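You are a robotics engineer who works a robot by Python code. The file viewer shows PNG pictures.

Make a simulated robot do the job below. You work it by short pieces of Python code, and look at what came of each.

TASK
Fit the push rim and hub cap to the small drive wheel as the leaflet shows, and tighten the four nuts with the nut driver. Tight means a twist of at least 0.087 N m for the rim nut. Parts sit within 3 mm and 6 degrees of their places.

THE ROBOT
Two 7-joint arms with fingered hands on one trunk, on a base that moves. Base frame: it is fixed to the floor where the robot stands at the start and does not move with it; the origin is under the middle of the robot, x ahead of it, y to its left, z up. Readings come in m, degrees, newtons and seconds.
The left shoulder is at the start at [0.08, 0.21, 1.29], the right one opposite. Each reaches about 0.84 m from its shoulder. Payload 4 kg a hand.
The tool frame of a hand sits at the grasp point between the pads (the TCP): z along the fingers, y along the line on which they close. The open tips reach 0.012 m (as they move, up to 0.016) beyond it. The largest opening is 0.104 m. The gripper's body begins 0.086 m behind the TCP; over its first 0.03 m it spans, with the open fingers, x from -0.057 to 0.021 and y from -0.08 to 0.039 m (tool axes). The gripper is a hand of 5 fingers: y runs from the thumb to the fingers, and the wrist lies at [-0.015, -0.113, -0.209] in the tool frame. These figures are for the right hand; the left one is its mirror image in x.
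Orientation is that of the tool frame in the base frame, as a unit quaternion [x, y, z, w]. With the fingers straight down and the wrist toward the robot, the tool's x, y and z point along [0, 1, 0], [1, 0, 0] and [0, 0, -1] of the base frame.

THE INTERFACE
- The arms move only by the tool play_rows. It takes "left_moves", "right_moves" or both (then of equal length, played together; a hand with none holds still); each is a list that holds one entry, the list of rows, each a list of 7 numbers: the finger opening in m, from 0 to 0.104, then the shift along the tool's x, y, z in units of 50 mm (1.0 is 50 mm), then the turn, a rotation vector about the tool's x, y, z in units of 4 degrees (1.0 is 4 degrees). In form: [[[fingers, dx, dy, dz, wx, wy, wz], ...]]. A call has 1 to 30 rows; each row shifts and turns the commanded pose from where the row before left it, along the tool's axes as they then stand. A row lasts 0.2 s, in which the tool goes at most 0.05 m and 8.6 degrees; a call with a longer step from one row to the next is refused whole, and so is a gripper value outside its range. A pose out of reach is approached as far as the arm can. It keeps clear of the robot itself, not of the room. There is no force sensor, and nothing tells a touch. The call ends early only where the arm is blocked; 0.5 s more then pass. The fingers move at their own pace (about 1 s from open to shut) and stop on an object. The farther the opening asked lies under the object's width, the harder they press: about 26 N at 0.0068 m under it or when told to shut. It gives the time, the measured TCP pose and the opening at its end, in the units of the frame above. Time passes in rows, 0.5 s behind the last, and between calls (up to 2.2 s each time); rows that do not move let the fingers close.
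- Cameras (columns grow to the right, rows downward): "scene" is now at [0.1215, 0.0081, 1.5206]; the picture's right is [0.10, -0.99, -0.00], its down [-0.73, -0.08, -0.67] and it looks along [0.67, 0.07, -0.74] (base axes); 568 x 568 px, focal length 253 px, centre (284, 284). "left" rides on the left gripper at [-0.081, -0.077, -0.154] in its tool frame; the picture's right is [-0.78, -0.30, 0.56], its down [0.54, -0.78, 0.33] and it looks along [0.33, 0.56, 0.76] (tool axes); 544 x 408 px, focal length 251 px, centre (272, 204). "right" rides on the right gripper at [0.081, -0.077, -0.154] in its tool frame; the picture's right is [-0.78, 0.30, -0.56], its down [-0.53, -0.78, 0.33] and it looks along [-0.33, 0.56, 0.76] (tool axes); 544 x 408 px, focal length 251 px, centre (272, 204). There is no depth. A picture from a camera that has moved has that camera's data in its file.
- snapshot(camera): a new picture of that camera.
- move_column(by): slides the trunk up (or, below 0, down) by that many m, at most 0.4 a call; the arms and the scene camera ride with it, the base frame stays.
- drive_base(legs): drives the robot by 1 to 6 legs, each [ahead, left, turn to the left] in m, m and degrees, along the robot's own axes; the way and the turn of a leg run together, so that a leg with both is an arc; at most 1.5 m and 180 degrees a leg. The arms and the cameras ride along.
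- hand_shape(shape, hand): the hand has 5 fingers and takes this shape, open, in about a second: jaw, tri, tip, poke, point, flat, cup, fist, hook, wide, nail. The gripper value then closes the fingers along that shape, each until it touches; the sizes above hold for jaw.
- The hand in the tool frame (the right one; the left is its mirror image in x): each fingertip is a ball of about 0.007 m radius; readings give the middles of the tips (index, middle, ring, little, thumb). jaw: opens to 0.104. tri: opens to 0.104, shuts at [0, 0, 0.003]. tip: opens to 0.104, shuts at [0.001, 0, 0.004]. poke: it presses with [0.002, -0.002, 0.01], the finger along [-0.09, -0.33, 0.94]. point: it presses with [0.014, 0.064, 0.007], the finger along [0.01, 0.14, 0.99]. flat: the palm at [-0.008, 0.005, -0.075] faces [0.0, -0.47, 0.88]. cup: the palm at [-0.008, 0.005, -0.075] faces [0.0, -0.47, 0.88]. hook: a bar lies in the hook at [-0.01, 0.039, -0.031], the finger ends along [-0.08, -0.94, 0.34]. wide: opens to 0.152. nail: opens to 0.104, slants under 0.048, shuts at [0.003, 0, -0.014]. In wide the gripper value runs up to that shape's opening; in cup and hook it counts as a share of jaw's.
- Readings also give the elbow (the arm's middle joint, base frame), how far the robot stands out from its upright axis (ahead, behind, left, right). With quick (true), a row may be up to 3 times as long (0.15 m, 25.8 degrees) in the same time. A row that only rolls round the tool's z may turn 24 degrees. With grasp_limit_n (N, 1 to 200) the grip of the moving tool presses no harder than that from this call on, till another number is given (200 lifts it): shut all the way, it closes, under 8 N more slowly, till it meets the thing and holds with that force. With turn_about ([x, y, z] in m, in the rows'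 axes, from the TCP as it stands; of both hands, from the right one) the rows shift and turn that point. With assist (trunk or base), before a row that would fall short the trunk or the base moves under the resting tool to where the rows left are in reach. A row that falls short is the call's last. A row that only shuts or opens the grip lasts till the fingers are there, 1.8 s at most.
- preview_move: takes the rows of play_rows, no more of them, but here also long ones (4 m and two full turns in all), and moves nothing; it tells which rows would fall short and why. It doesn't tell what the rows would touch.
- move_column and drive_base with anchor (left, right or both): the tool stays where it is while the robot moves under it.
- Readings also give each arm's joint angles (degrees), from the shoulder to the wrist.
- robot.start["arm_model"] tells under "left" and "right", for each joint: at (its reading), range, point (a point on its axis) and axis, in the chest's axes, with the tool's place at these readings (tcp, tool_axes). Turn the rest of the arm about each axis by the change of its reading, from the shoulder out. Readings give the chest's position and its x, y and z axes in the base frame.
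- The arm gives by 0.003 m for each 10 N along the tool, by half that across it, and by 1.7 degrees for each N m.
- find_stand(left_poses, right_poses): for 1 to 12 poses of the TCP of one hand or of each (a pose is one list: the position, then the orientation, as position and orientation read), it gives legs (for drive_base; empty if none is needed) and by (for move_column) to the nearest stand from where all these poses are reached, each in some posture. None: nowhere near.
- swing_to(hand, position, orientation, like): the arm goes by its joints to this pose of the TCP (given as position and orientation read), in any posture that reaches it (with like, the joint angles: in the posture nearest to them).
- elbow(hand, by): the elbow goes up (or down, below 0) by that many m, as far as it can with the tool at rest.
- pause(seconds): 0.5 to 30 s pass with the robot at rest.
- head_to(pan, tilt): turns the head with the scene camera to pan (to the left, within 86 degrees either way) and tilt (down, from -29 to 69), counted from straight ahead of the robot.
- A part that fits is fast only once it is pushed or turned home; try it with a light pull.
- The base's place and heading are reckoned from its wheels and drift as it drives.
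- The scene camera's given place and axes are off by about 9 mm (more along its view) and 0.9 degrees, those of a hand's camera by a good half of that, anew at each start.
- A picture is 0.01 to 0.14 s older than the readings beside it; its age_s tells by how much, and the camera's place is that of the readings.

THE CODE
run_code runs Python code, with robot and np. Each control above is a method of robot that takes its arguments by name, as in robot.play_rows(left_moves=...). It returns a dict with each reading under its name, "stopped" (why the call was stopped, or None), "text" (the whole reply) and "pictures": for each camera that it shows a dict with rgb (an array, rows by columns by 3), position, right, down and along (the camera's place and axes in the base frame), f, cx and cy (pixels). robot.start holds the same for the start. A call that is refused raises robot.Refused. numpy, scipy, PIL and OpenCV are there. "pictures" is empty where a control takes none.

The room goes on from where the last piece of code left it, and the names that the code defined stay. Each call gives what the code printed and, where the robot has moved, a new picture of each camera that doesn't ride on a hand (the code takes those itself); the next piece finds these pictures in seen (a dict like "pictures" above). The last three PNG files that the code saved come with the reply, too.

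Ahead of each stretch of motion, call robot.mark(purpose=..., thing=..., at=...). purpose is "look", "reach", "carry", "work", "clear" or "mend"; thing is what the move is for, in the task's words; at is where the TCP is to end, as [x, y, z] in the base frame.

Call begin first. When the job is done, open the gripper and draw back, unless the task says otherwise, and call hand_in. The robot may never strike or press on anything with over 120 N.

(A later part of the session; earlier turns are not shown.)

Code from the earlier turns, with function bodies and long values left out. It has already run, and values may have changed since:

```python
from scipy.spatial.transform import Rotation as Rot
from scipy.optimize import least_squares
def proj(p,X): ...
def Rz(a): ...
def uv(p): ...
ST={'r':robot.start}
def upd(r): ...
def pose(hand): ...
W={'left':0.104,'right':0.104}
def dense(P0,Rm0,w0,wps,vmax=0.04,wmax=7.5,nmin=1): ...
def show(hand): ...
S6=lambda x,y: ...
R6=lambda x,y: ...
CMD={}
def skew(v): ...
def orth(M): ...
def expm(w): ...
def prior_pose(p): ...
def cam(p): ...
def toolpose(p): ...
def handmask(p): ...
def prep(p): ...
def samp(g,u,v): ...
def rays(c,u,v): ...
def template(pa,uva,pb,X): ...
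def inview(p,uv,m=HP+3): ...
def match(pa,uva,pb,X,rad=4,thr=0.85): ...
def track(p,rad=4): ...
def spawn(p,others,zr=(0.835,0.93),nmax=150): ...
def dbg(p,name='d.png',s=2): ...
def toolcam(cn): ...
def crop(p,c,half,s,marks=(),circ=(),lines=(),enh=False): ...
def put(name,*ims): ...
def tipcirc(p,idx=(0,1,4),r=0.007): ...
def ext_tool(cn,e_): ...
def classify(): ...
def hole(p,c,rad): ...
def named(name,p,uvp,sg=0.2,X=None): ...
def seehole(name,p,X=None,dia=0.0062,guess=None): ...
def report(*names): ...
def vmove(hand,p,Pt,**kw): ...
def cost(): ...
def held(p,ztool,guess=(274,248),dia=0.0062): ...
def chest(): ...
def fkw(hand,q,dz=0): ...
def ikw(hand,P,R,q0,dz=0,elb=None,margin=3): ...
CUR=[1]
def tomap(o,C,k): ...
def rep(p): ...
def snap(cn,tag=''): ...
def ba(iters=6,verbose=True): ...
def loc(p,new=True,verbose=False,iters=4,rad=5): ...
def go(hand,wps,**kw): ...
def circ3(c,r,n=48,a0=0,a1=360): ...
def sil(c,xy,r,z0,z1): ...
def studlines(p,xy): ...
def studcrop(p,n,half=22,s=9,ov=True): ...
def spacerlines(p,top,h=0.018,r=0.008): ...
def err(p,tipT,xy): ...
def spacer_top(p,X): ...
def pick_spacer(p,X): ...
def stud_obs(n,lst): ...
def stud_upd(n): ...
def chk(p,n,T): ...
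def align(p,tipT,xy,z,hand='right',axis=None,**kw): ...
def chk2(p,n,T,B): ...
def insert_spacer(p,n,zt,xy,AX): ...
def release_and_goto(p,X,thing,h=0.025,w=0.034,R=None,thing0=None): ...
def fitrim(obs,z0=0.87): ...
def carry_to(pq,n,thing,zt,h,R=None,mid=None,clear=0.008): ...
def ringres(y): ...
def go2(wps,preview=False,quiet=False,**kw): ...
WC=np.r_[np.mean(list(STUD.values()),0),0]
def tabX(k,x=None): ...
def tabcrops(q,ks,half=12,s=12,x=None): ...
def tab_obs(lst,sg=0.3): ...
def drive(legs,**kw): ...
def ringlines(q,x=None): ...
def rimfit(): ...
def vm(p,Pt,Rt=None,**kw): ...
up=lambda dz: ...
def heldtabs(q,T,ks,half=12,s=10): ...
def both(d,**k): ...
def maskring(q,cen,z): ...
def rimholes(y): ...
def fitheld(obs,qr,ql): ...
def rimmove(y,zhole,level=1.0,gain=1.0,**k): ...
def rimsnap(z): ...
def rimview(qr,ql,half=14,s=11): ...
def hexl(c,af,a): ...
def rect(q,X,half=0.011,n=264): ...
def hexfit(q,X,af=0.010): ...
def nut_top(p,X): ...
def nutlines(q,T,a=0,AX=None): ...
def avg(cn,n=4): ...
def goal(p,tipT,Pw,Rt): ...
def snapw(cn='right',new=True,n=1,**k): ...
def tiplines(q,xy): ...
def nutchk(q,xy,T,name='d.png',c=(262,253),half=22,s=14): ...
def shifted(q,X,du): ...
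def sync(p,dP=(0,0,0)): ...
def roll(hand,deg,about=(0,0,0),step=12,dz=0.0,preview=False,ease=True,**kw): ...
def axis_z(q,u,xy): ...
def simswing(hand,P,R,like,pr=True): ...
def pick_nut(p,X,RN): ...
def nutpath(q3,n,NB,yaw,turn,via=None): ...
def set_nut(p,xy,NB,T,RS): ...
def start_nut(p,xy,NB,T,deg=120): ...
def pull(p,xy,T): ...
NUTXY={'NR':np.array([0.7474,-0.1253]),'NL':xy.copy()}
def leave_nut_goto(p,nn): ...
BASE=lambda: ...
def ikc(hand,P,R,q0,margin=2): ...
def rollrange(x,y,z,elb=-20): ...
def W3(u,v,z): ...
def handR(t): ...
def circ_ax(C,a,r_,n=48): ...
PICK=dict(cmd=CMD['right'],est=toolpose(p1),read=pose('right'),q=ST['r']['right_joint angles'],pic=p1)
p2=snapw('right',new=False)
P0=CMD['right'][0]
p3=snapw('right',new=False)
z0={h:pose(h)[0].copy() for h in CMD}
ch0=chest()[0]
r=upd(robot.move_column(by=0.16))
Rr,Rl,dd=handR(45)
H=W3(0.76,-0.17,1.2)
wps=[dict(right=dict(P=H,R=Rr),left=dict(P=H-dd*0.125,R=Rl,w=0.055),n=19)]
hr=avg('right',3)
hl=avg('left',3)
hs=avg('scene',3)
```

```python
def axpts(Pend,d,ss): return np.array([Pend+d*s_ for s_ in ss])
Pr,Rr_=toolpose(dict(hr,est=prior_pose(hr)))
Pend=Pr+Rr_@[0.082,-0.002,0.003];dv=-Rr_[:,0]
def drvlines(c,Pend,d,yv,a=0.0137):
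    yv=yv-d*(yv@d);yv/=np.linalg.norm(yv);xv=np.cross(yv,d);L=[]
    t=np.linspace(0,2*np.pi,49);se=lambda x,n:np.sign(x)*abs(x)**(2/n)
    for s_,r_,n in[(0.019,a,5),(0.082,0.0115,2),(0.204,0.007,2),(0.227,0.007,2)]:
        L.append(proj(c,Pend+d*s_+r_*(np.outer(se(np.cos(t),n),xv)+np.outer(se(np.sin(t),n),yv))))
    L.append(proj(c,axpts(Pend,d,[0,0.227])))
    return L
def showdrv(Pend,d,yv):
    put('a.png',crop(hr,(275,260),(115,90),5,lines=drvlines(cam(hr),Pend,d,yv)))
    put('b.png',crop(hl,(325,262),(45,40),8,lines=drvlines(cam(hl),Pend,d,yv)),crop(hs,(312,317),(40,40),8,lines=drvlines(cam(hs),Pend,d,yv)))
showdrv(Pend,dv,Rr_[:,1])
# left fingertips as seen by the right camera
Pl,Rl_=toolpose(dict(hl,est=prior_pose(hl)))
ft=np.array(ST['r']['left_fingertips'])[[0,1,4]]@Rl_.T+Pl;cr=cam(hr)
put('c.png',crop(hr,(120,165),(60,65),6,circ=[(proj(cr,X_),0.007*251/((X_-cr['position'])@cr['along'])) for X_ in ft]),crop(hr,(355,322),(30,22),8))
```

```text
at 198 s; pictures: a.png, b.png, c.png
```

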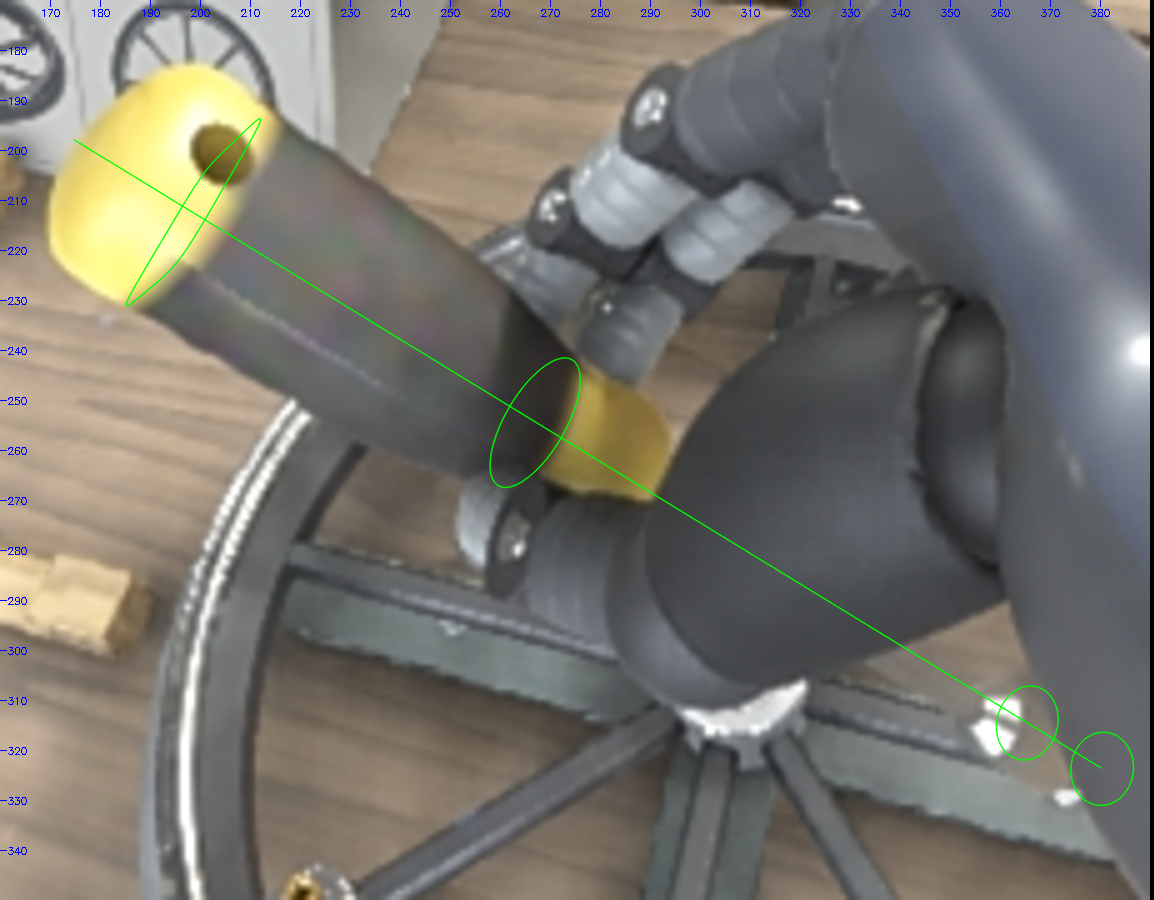

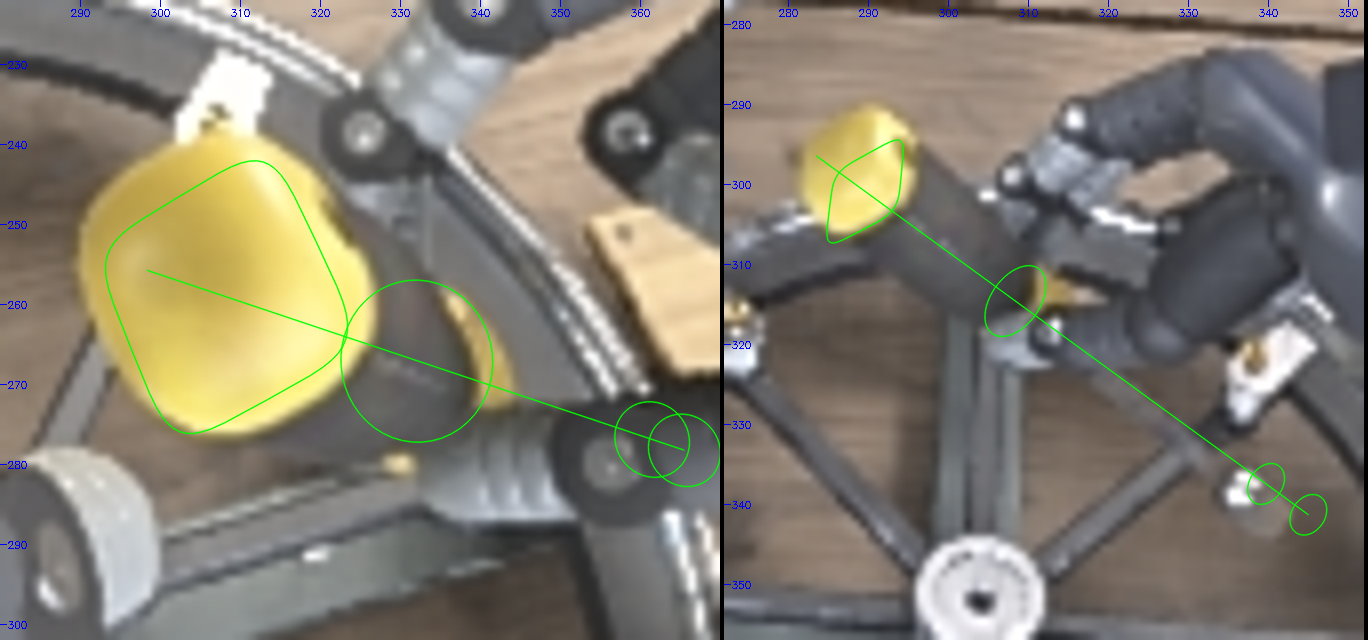

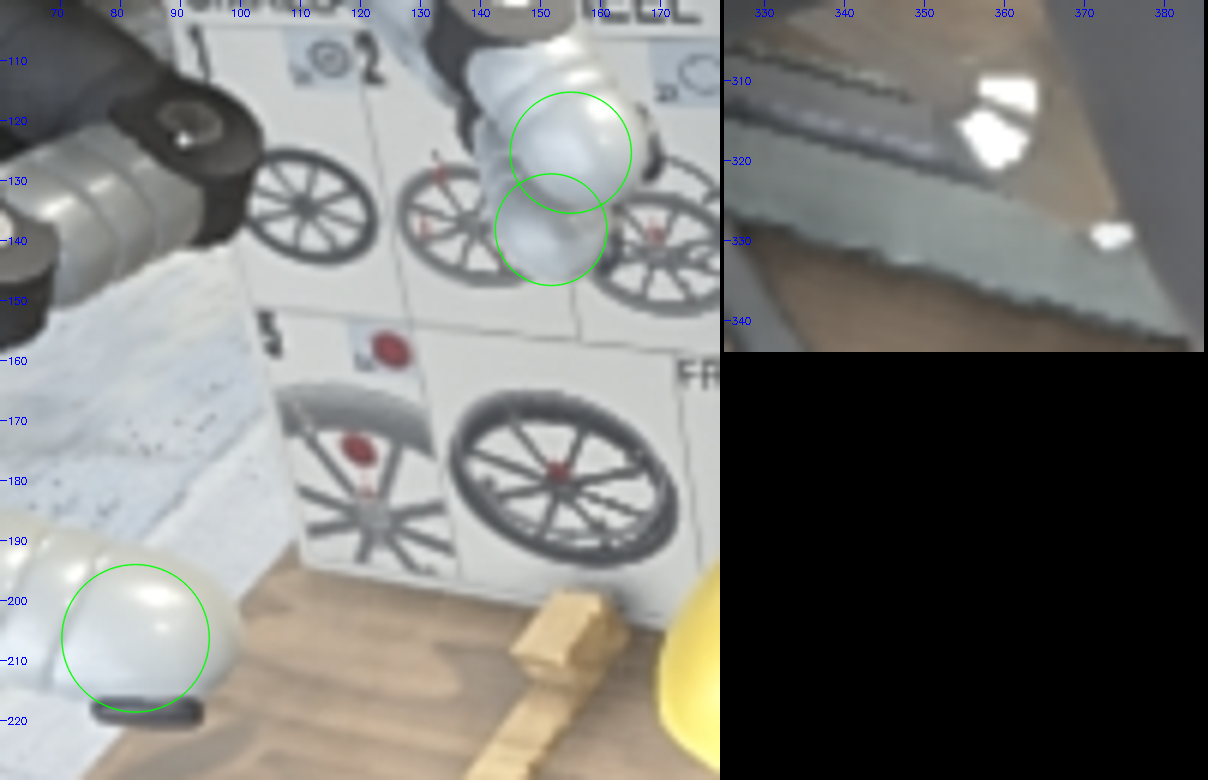

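```python
cr,cl,cs=cam(hr),cam(hl),cam(hs)
# scene camera: check against the known nuts and the fingertips
for k,xy in NUTXY.items(): print(k,np.round(proj(cs,np.r_[xy,0.939]),1))
print('hub',np.round(proj(cs,np.r_[WC[:2],0.917]),1),'Lthumb',np.round(proj(cs,ft[2]),1),'Lidx',np.round(proj(cs,ft[0]),1))
obs=[(cr,0.0205,(201.7,213),1),(cr,0.083,(267.5,255),0.7),(cr,0.204,(361.5,315.5),0.7),(cl,0.0205,(310.5,258),0.7),(cs,0.011,(288.8,298.7),0.7),(cs,0.204,(337.3,338.5),1),(cs,0.227,(340.8,341.7),1)]
def f(x):
    Pe=Pend+x[:3];d=expm(Rr_@[0,x[3],x[4]])@dv
    return np.concatenate([w*(proj(c_,Pe+d*s_)-a-(x[5:7] if c_ is cs else 0)) for c_,s_,a,w in obs]+[x[5:7]*0.7])
s=least_squares(f,np.zeros(7));x=s.x;print(np.round(Rr_.T@x[:3]*1000,1),np.degrees(x[3:5]),x[5:],np.round(s.fun,1))
Pe2=Pend+x[:3];d2=expm(Rr_@[0,x[3],x[4]])@dv
print('in right tool',np.round(Rr_.T@(Pe2-Pr),4),np.round(Rr_.T@d2,3),'in left tool',np.round(Rl_.T@(Pe2-Pl),4),np.round(Rl_.T@d2,3))
showdrv(Pe2,d2,Rr_[:,1])
```

```text
NR [342.8 387.1]
NL [264.  379.8]
FL [273.5 316. ]
FR [338.5 321.2]
hub [303.6 351.5] Lthumb [268.  299.8] Lidx [275.8 273.6]
[-0.2 -0.2 -3.7] [2.5942 0.0968] [0.8193 0.1428] [ 0.1 -0.1  0.2  0.3 -0.7 -0.3  0.3  0.1 -1.  -0.1 -0.2 -0.3  1.3  0.5  0.6  0.1]
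in right tool [ 0.0818 -0.0022 -0.0007] [-0.999 -0.002  0.045] in left tool [-0.0044 -0.0013  0.0419] [0.042 0.002 0.999]
at 198 s; pictures: a.png, b.png
```

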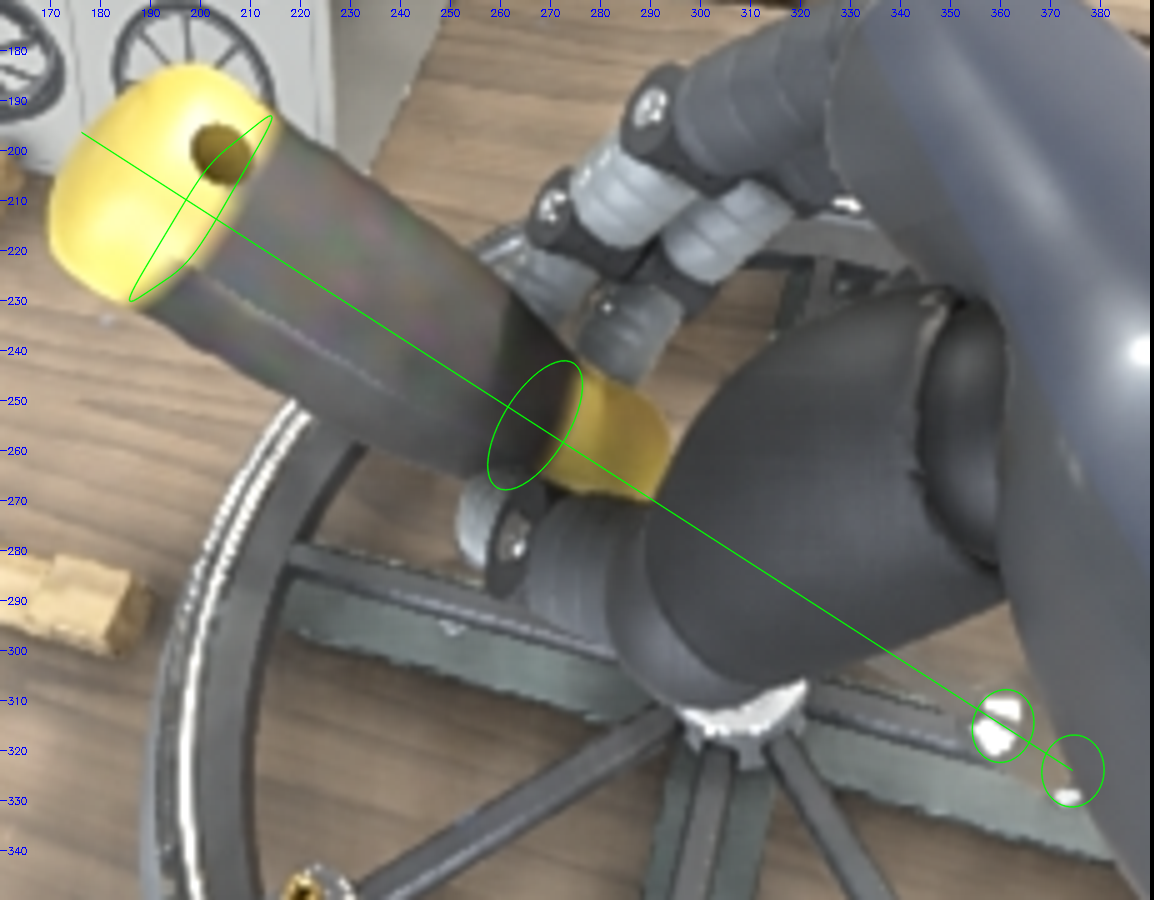

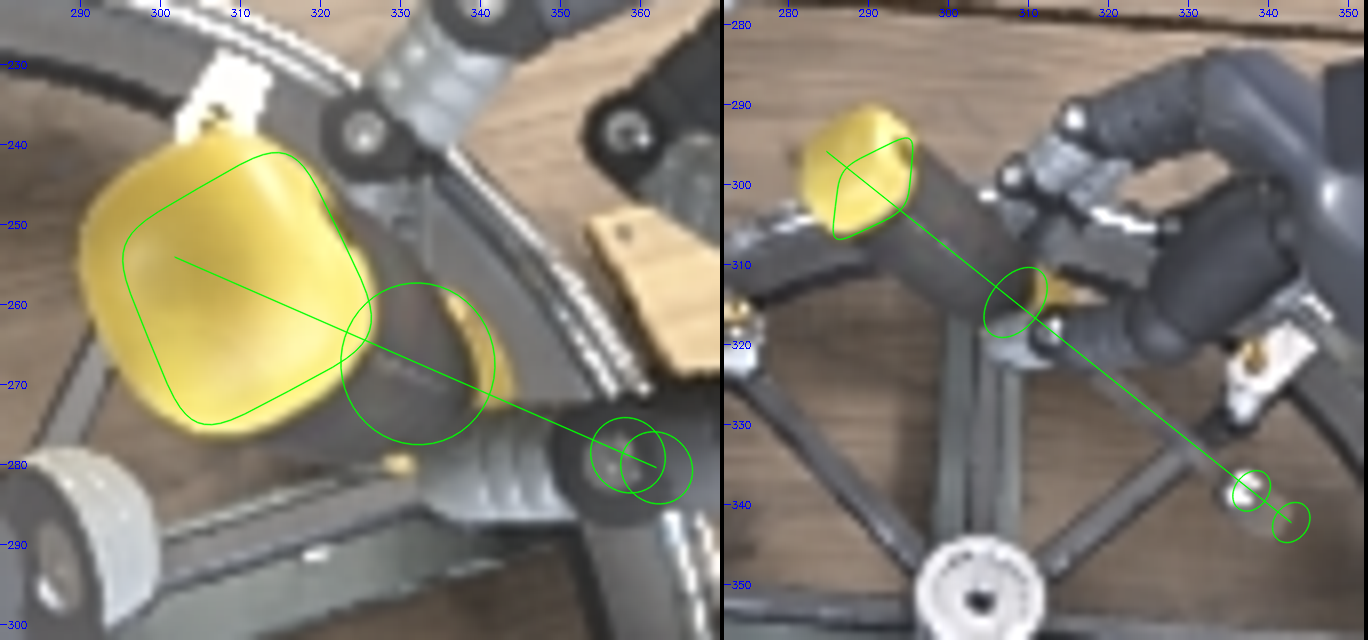

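```python
yl=Rr_[:,1]-d2*(Rr_[:,1]@d2);yl/=np.linalg.norm(yl);Rt=np.stack([np.cross(yl,d2),yl,d2],1)
Pt=Pe2+d2*0.030-Rt@[0.001,0,0.004]
Pc,Rc=CMD['left'];Rcmd=Rt@Rl_.T@Rc;Pcmd=Pc+(Pt-Pl)
print(Pc-Pl,Pcmd)
robot.mark(purpose='reach',thing='nut driver (into the left hand)',at=[float(a) for a in Pcmd])
go('left',[dict(P=Pcmd-d2*0.045,R=Rcmd,w=0.05,n=2),dict(P=Pcmd,w=0.046,v=0.018)])
hr2=avg('right',2);hl2=avg('left',2)
put('a.png',crop(hr2,(220,215),(110,100),5));put('b.png',crop(hl2,(290,245),(100,90),5))
```

```text
[ 0.0023 -0.0001  0.0008] [0.7687 0.0415 1.2433]
left t 199.6 P [0.7664 0.0427 1.2423] rpy [-42.49   0.28  13.49] w 0.0465 q [0.5, 18.7, -9.2, 114.8, 28.5, -84.2, 34.9]
   read-cmd mm [-2.3  1.2 -1. ] deg [ 0.09  0.07 -0.  ]
at 200 s; pictures: scene, a.png, b.png
```

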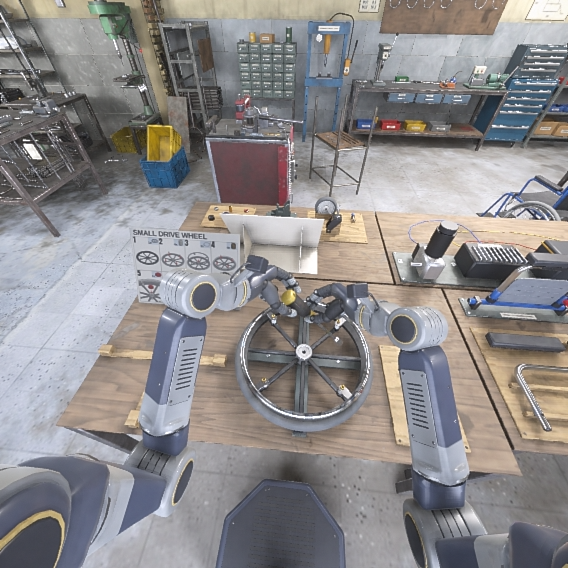

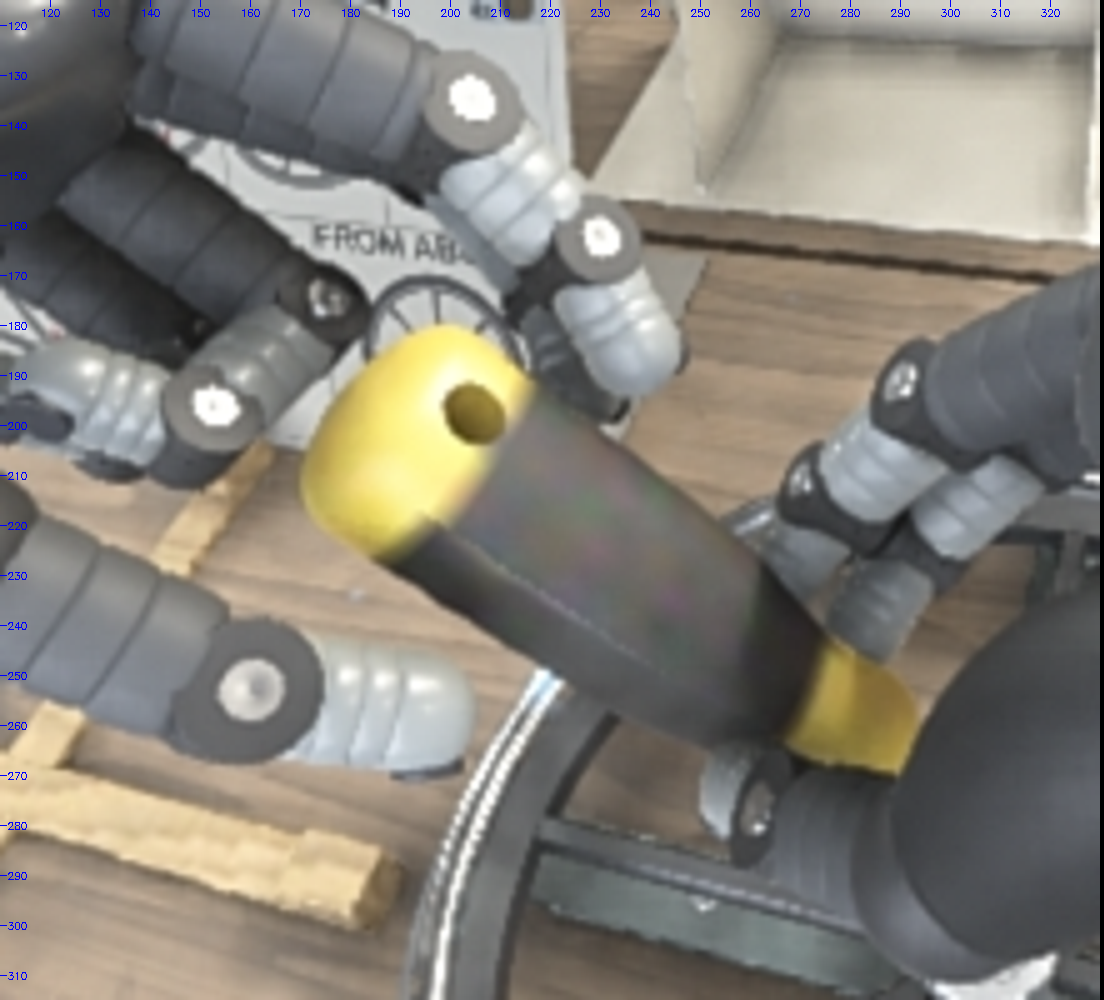

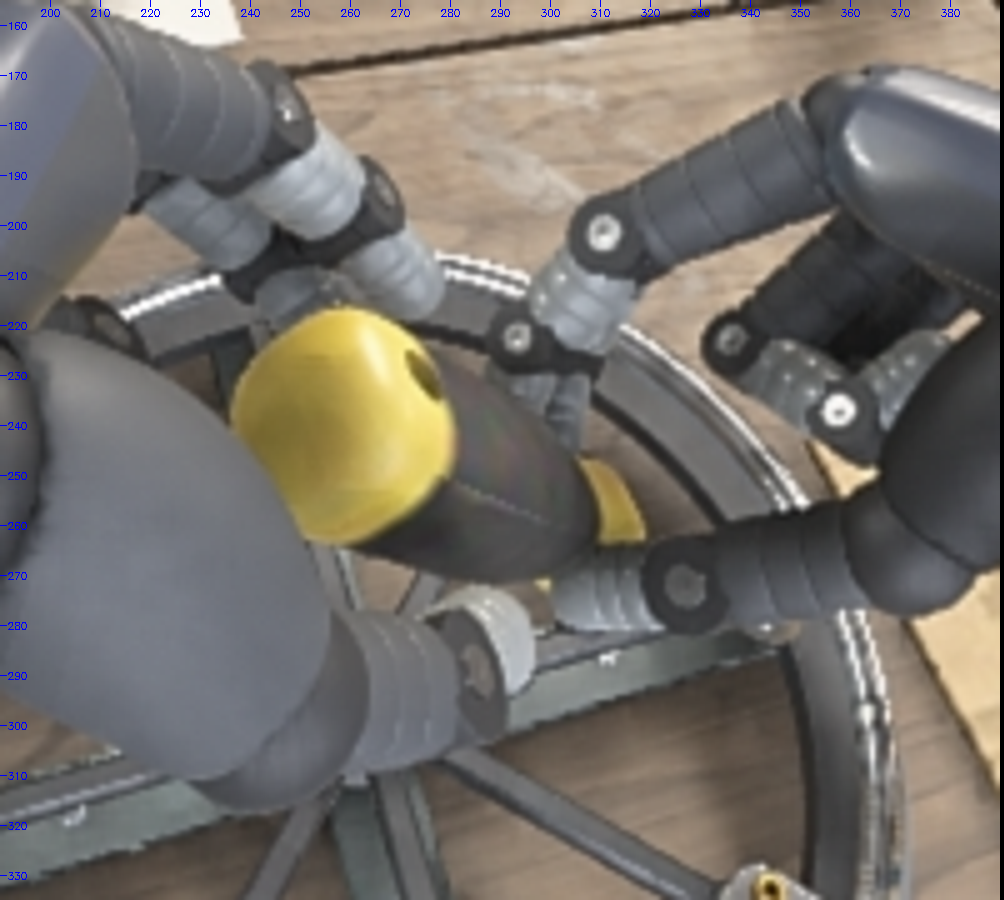

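```python
hr=avg('right',3);hl=avg('left',3);hs=avg('scene',3);cr,cl,cs=cam(hr),cam(hl),cam(hs)
Pr,Rr_=toolpose(dict(hr,est=prior_pose(hr)));Pl,Rl_=toolpose(dict(hl,est=prior_pose(hl)))
def showdrv(Pend,d,yv):
    put('a.png',crop(hr,(275,260),(115,90),5,lines=drvlines(cam(hr),Pend,d,yv,0.0143)))
    put('b.png',crop(hl,(275,250),(50,45),8,lines=drvlines(cam(hl),Pend,d,yv,0.0143)),crop(hs,(312,317),(40,40),8,lines=drvlines(cam(hs),Pend,d,yv,0.0143)))
showdrv(Pe2,d2,Rr_[:,1])
ft=np.array(ST['r']['left_fingertips'])[[0,1,4]]@Rl_.T+Pl
put('c.png',crop(hr,(215,220),(50,60),6,circ=[(proj(cr,X_),0.007*251/((X_-cr['position'])@cr['along'])) for X_ in ft]),crop(hr,(355,322),(30,22),8))
```

```text
at 200 s; pictures: a.png, b.png, c.png
```

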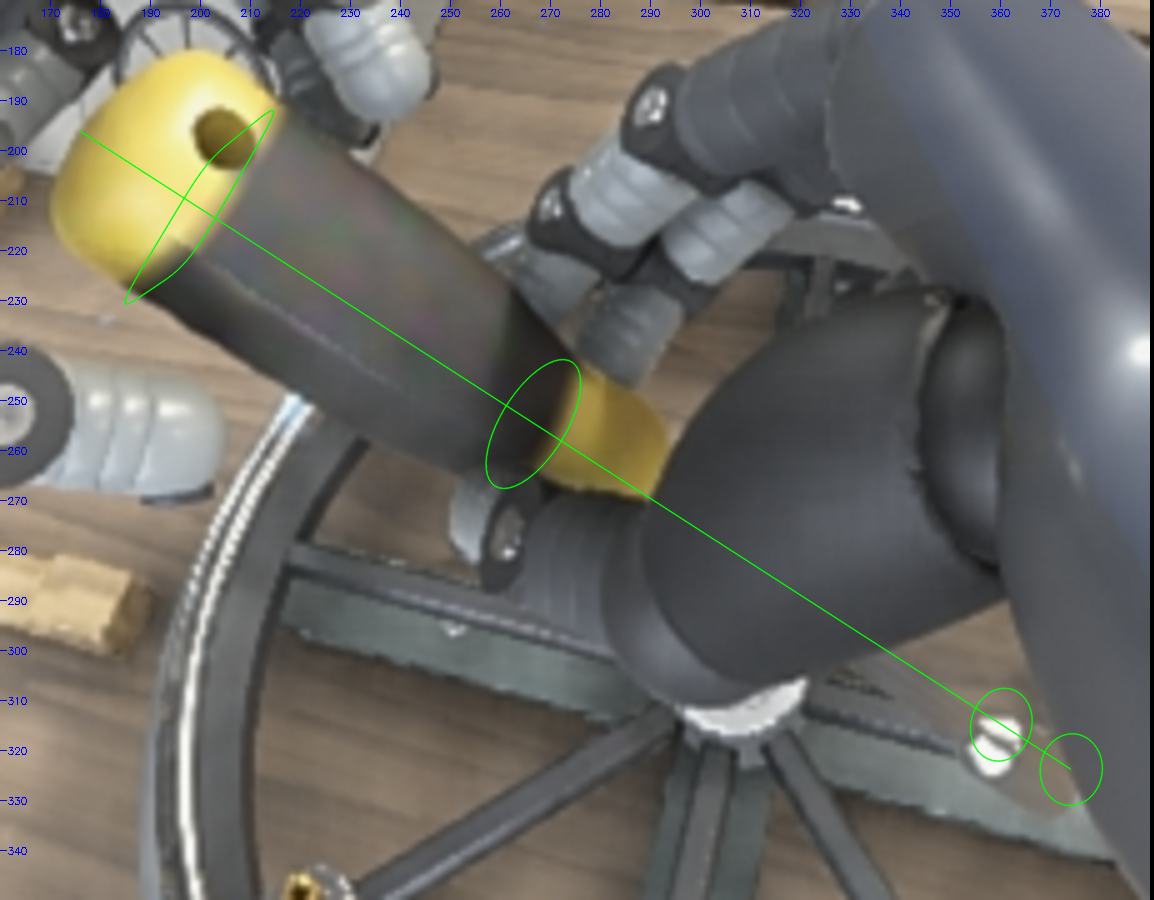

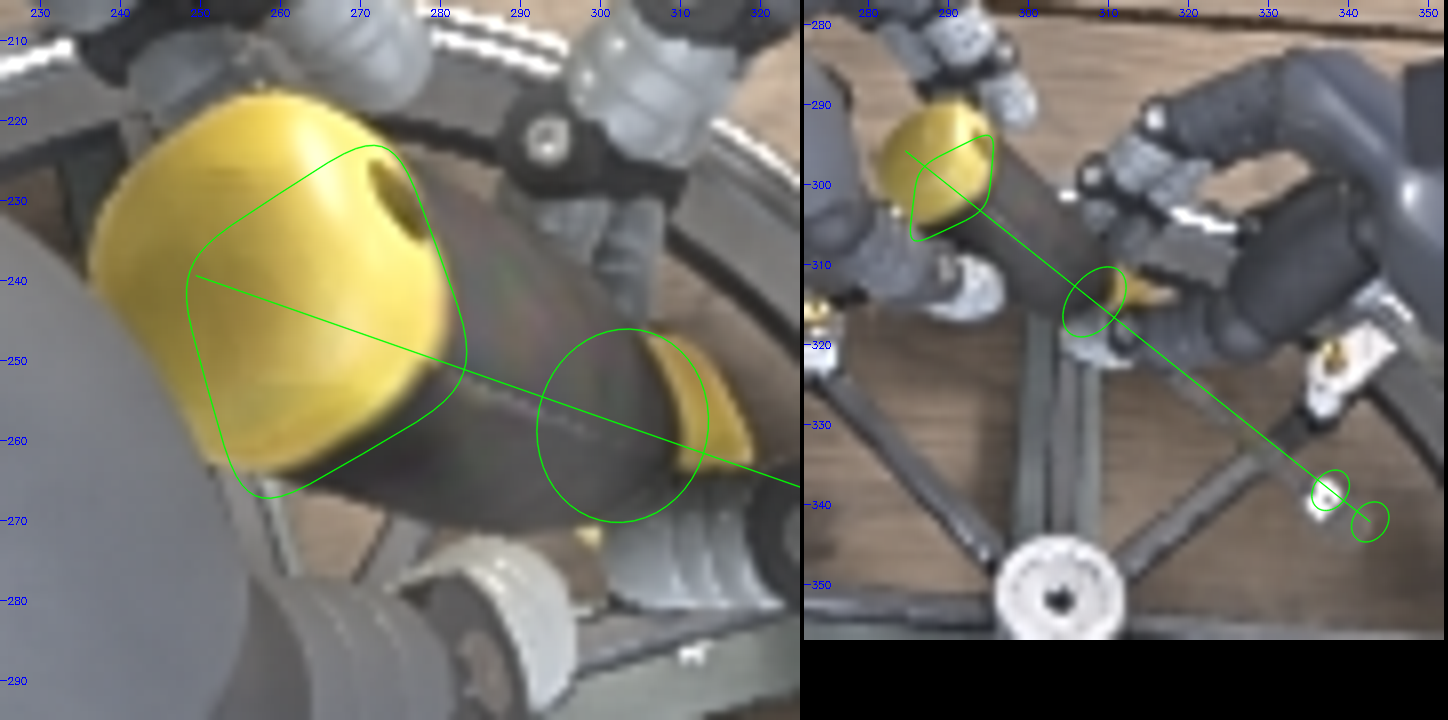

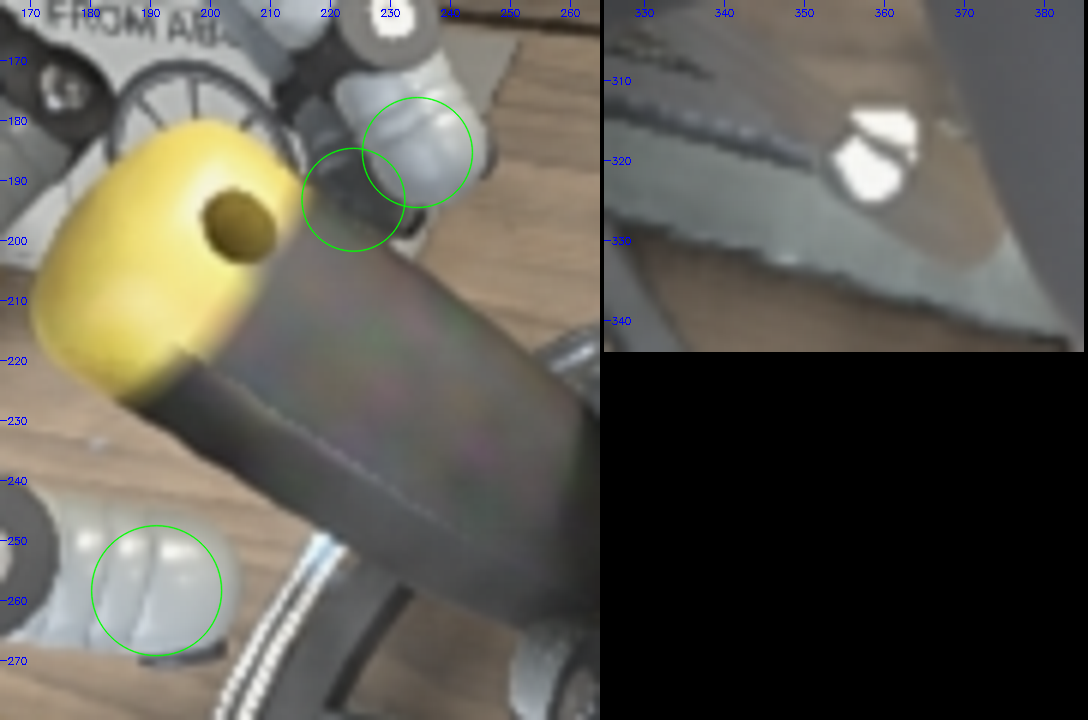

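```python
go('left',[dict(w=0.0,n=1)],grasp_limit_n=16)
print(ST['r']['left_fingertips'],ST['r']['right_fingertips'])
hr=avg('right',3);hl=avg('left',3);hs=avg('scene',3);cr,cl,cs=cam(hr),cam(hl),cam(hs)
Pr,Rr_=toolpose(dict(hr,est=prior_pose(hr)));Pl,Rl_=toolpose(dict(hl,est=prior_pose(hl)))
showdrv(Pl+Rl_@[0.001,0,-0.026],Rl_[:,2],Rl_[:,1])
```

```text
left t 201.3 P [0.7669 0.0425 1.2425] rpy [-42.49   0.28  13.49] w 0.0277 q [0.5, 18.8, -9.2, 114.7, 28.4, -84.1, 35.0]
   read-cmd mm [-1.8  1.  -0.8] deg [ 0.09  0.07 -0.  ]
[[-0.0081, 0.0182, 0.0033], [0.0083, 0.0201, 0.0027], [0.0255, -0.0071, -0.0595], [0.0358, -0.0075, -0.0661], [0.0, -0.0211, 0.0019]] [[0.0078, 0.0166, 0.0038], [-0.0075, 0.0144, 0.0037], [-0.0252, -0.0034, -0.0648], [-0.0374, -0.0053, -0.0712], [0.0003, -0.0193, 0.0028]]
at 201 s; pictures: scene, a.png, b.png
```

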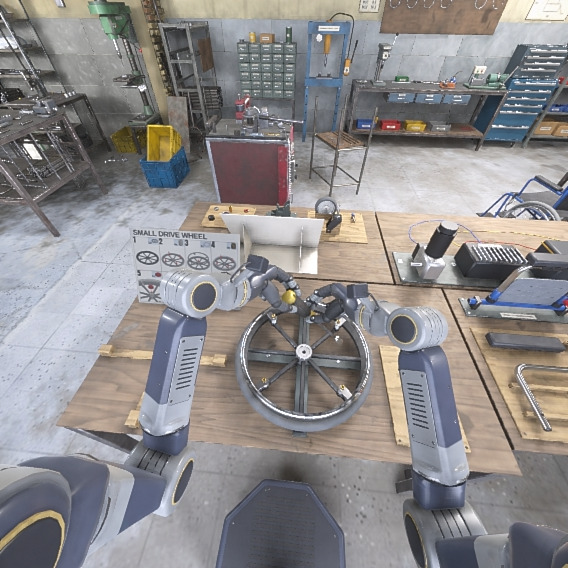

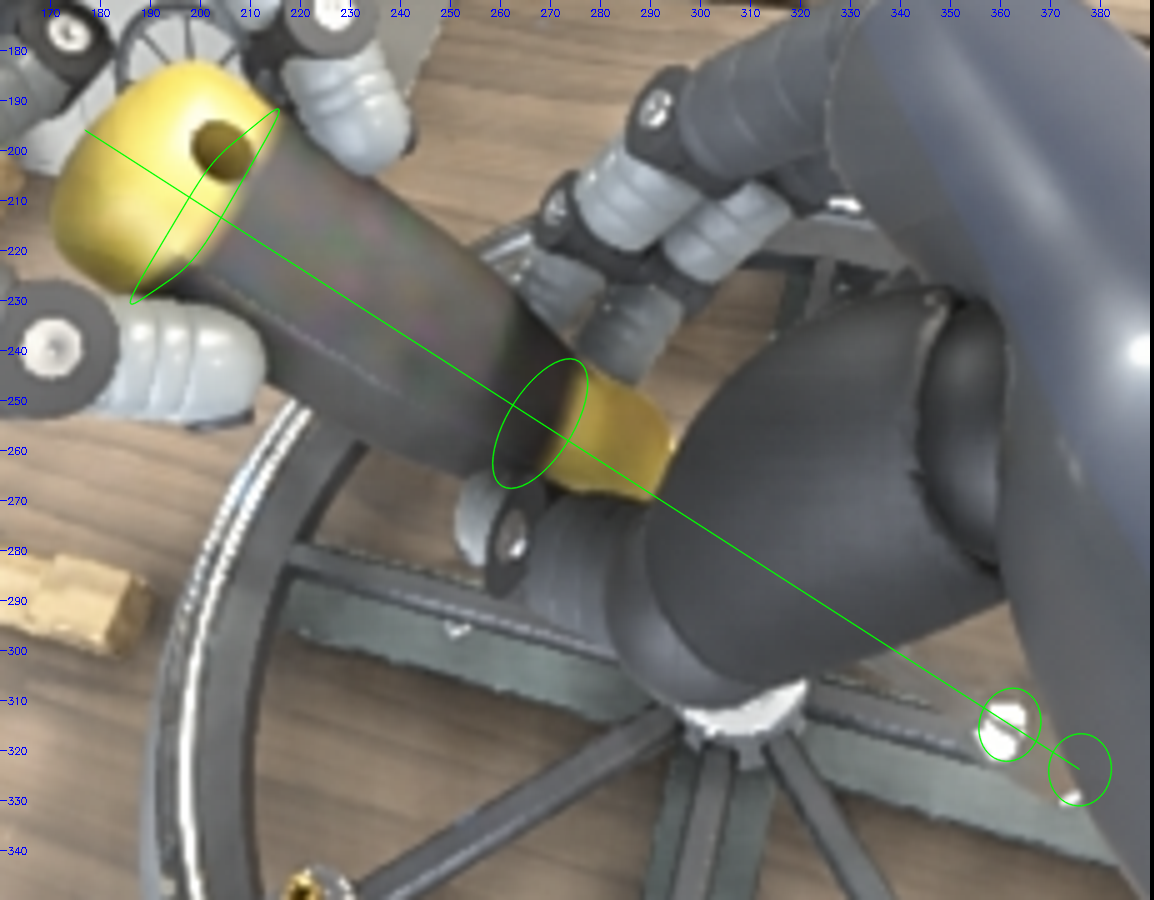

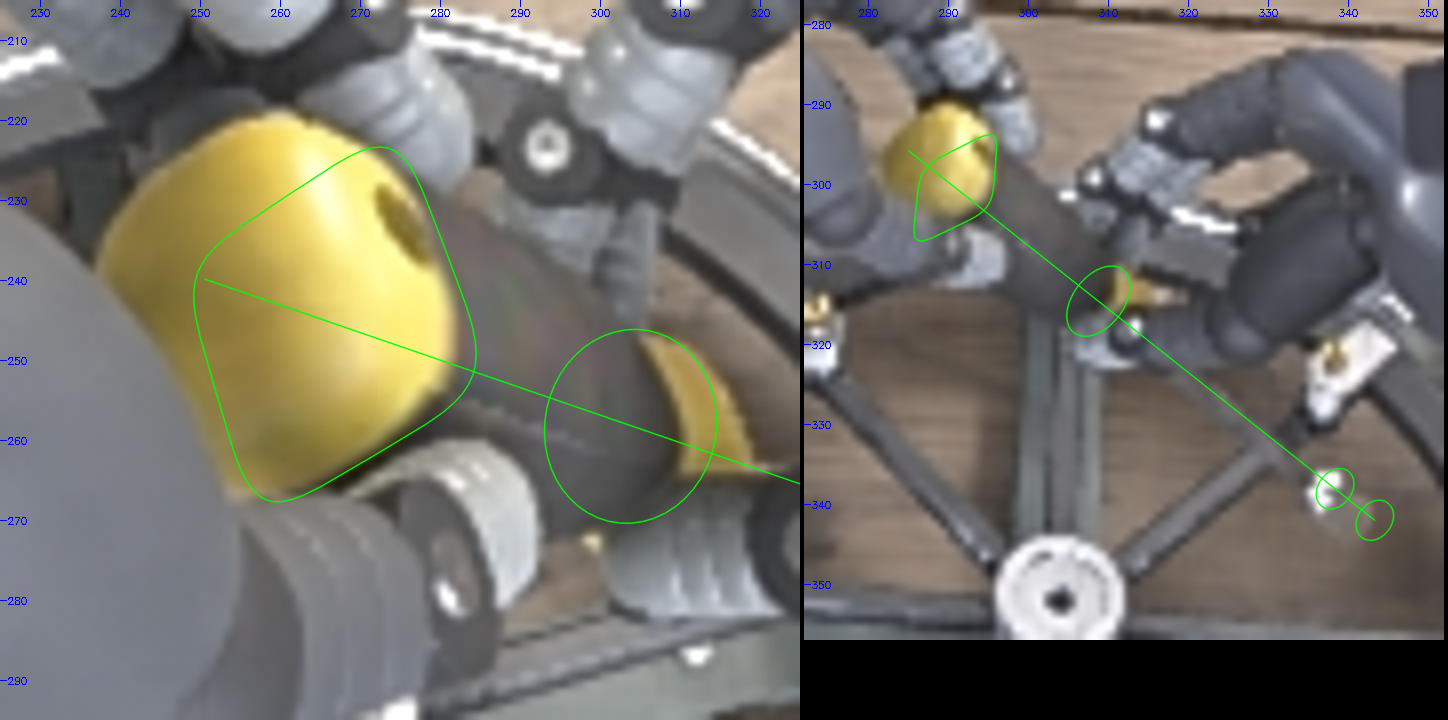

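```python
HAND=dict(left=CMD['left'],right=CMD['right'],Lread=pose('left'),Rread=pose('right'))
a_t=np.array([0,0.475,0.88]);a_t/=np.linalg.norm(a_t);b_t=np.cross(a_t,[1,0,0])
def obsR(head,pitch,rl=0):
    h,p_=np.radians(head),np.radians(pitch)
    a=np.array([np.cos(h)*np.cos(p_),np.sin(h)*np.cos(p_),-np.sin(p_)]);x=np.array([-np.sin(h),np.cos(h),0]);x=expm(a*np.radians(rl))@x;b=np.cross(a,x)
    return Rz(13)@np.stack([x,b,a],1)@np.stack([[1,0,0],b_t,a_t],0)
tR=toolcam('right')['position']
def obsP(Cuv,R): return W3(*Cuv)-R@tR
def clear_drv(Pr,Rr,Pl,Rl,w=0.05):
    S=(np.array([Pl+Rl[:,2]*s_ for s_ in np.linspace(-0.026,0.201,60)])-Pr)@Rr;rad=np.where(np.linspace(-0.026,0.201,60)<0.08,0.016,0.007)
    lo=np.array([-0.058,-0.06,-0.129]);hi=np.array([0.024,0.062,0.011])
    db=np.linalg.norm(S-np.clip(S,lo,hi),axis=1)-rad;dc=np.linalg.norm(S-tR,axis=1)-0.035-rad
    return min(db.min(),dc.min())
Pr0,Rr0=CMD['right'];Pl0,Rl0=CMD['left']
Rk=obsR(58,2);Pk=obsP((0.645,-0.305,1.07),Rk);PlA=W3(0.70,-0.065,1.29)
Rm=expm(Rot.from_matrix(Rk@Rr0.T).as_rotvec()*0.35)@Rr0
wps=[dict(right=dict(P=Pr0-Rr0[:,2]*0.045),n=3),dict(right=dict(P=W3(0.775,-0.275,1.19),R=Rm,w=0.02),left=dict(P=Pl0*0.3+PlA*0.7),n=5),dict(right=dict(P=Pk,R=Rk,w=0.005),left=dict(P=PlA),n=8)]
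def sim2(wps):
    cur={h:(CMD[h][0],CMD[h][1],W[h]) for h in('left','right')};L={'left':[],'right':[]}
    for wp in wps:
        for h in cur:
            s=dense(*cur[h],[dict(wp.get(h,{}),n=wp['n'])]);L[h]+=s;cur[h]=s[-1]
    return L
L=sim2(wps)
print([round(clear_drv(r_[0],r_[1],l_[0],l_[1])*1000) for r_,l_ in zip(L['right'],L['left'])]);print(uv(Pk))
C=toolcam('right');S_=PlA+Rl0[:,2]*0.201;print(proj(C,Rk.T@(S_-Pk)),np.degrees(np.arccos(Rl0[:,2]@(Pk+Rk@tR-S_)/np.linalg.norm(Pk+Rk@tR-S_))),np.linalg.norm(Pk+Rk@tR-S_))
W0=W['right'];W['right']=0.05;go2(wps,preview=True);W['right']=W0
```

```text
[-15, 0, 15, 22, 30, 43, 48, 52, 33, 26, 36, 47, 55, 61, 64, 63]
[ 0.8152 -0.1942  1.0576]
[258.6806  36.7942] 26.87567458405683 0.13815122720278067
16 every row is in reach
left fingertips at the last pose, as now bent (base frame): [[0.715, 0.09, 1.291], [0.714, 0.104, 1.28], [0.675, 0.151, 1.316], [0.671, 0.162, 1.313], [0.675, 0.089, 1.287]]
right fingertips at the last pose, as now bent (base frame): [[0.834, 0.008, 1.073], [0.849, 0.001, 1.072], [0.843, -0.069, 1.09], [0.852, -0.078, 1.092], [0.835, -0.012, 1.043]]
at 201 s; pictures: scene
```

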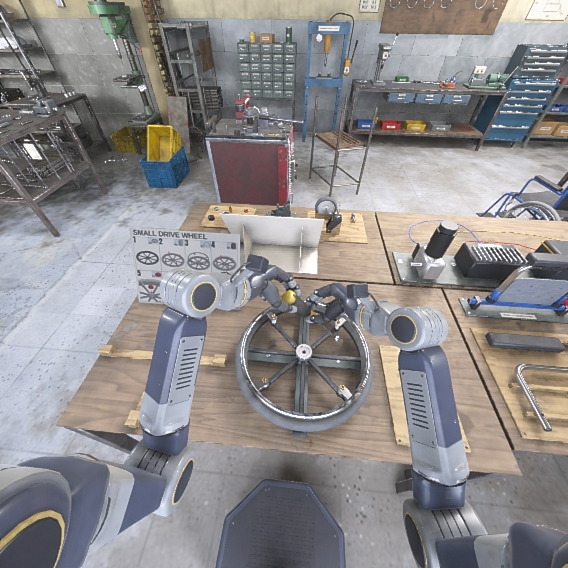

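```python
robot.mark(purpose='clear',thing='nut driver (right hand lets go)',at=[float(a) for a in Pr0-Rr0[:,2]*0.045])
go2([dict(right=dict(w=0.05),n=1)],grasp_limit_n=24,quiet=True)
go2([dict(right=dict(P=Pr0-Rr0[:,2]*0.045),n=3)])
print(ST['r']['left_fingertips'])
hr=avg('right',2);hl=avg('left',2);hs=avg('scene',2)
Pl,Rl_=toolpose(dict(hl,est=prior_pose(hl)))
def showdrv(Pend,d,yv):
    put('a.png',crop(hr,(275,250),(130,100),4,lines=drvlines(cam(hr),Pend,d,yv,0.0143)))
    put('b.png',crop(hl,(305,255),(70,45),6,lines=drvlines(cam(hl),Pend,d,yv,0.0143)),crop(hs,(312,317),(40,40),7,lines=drvlines(cam(hs),Pend,d,yv,0.0143)))
showdrv(Pl+Rl_@[0.001,0,-0.026],Rl_[:,2],Rl_[:,1])
```

```text
left t 203.9 P [0.7669 0.0424 1.2422] rpy [-42.35   0.34  13.45] w 0.0244 q [0.5, 18.7, -9.3, 114.7, 28.3, -84.1, 35.0]
right t 203.9 P [ 0.786  -0.0261  1.2348] rpy [44.91 -0.04 13.07] w 0.0496 q [16.9, 17.1, -19.9, 113.7, 37.0, -81.1, 31.4]
[[-0.0087, 0.0176, 0.0034], [0.0087, 0.0197, 0.0031], [0.0249, -0.0047, -0.0641], [0.0381, -0.0065, -0.0697], [0.0002, -0.0204, 0.0033]]
at 204 s; pictures: scene, a.png, b.png
```

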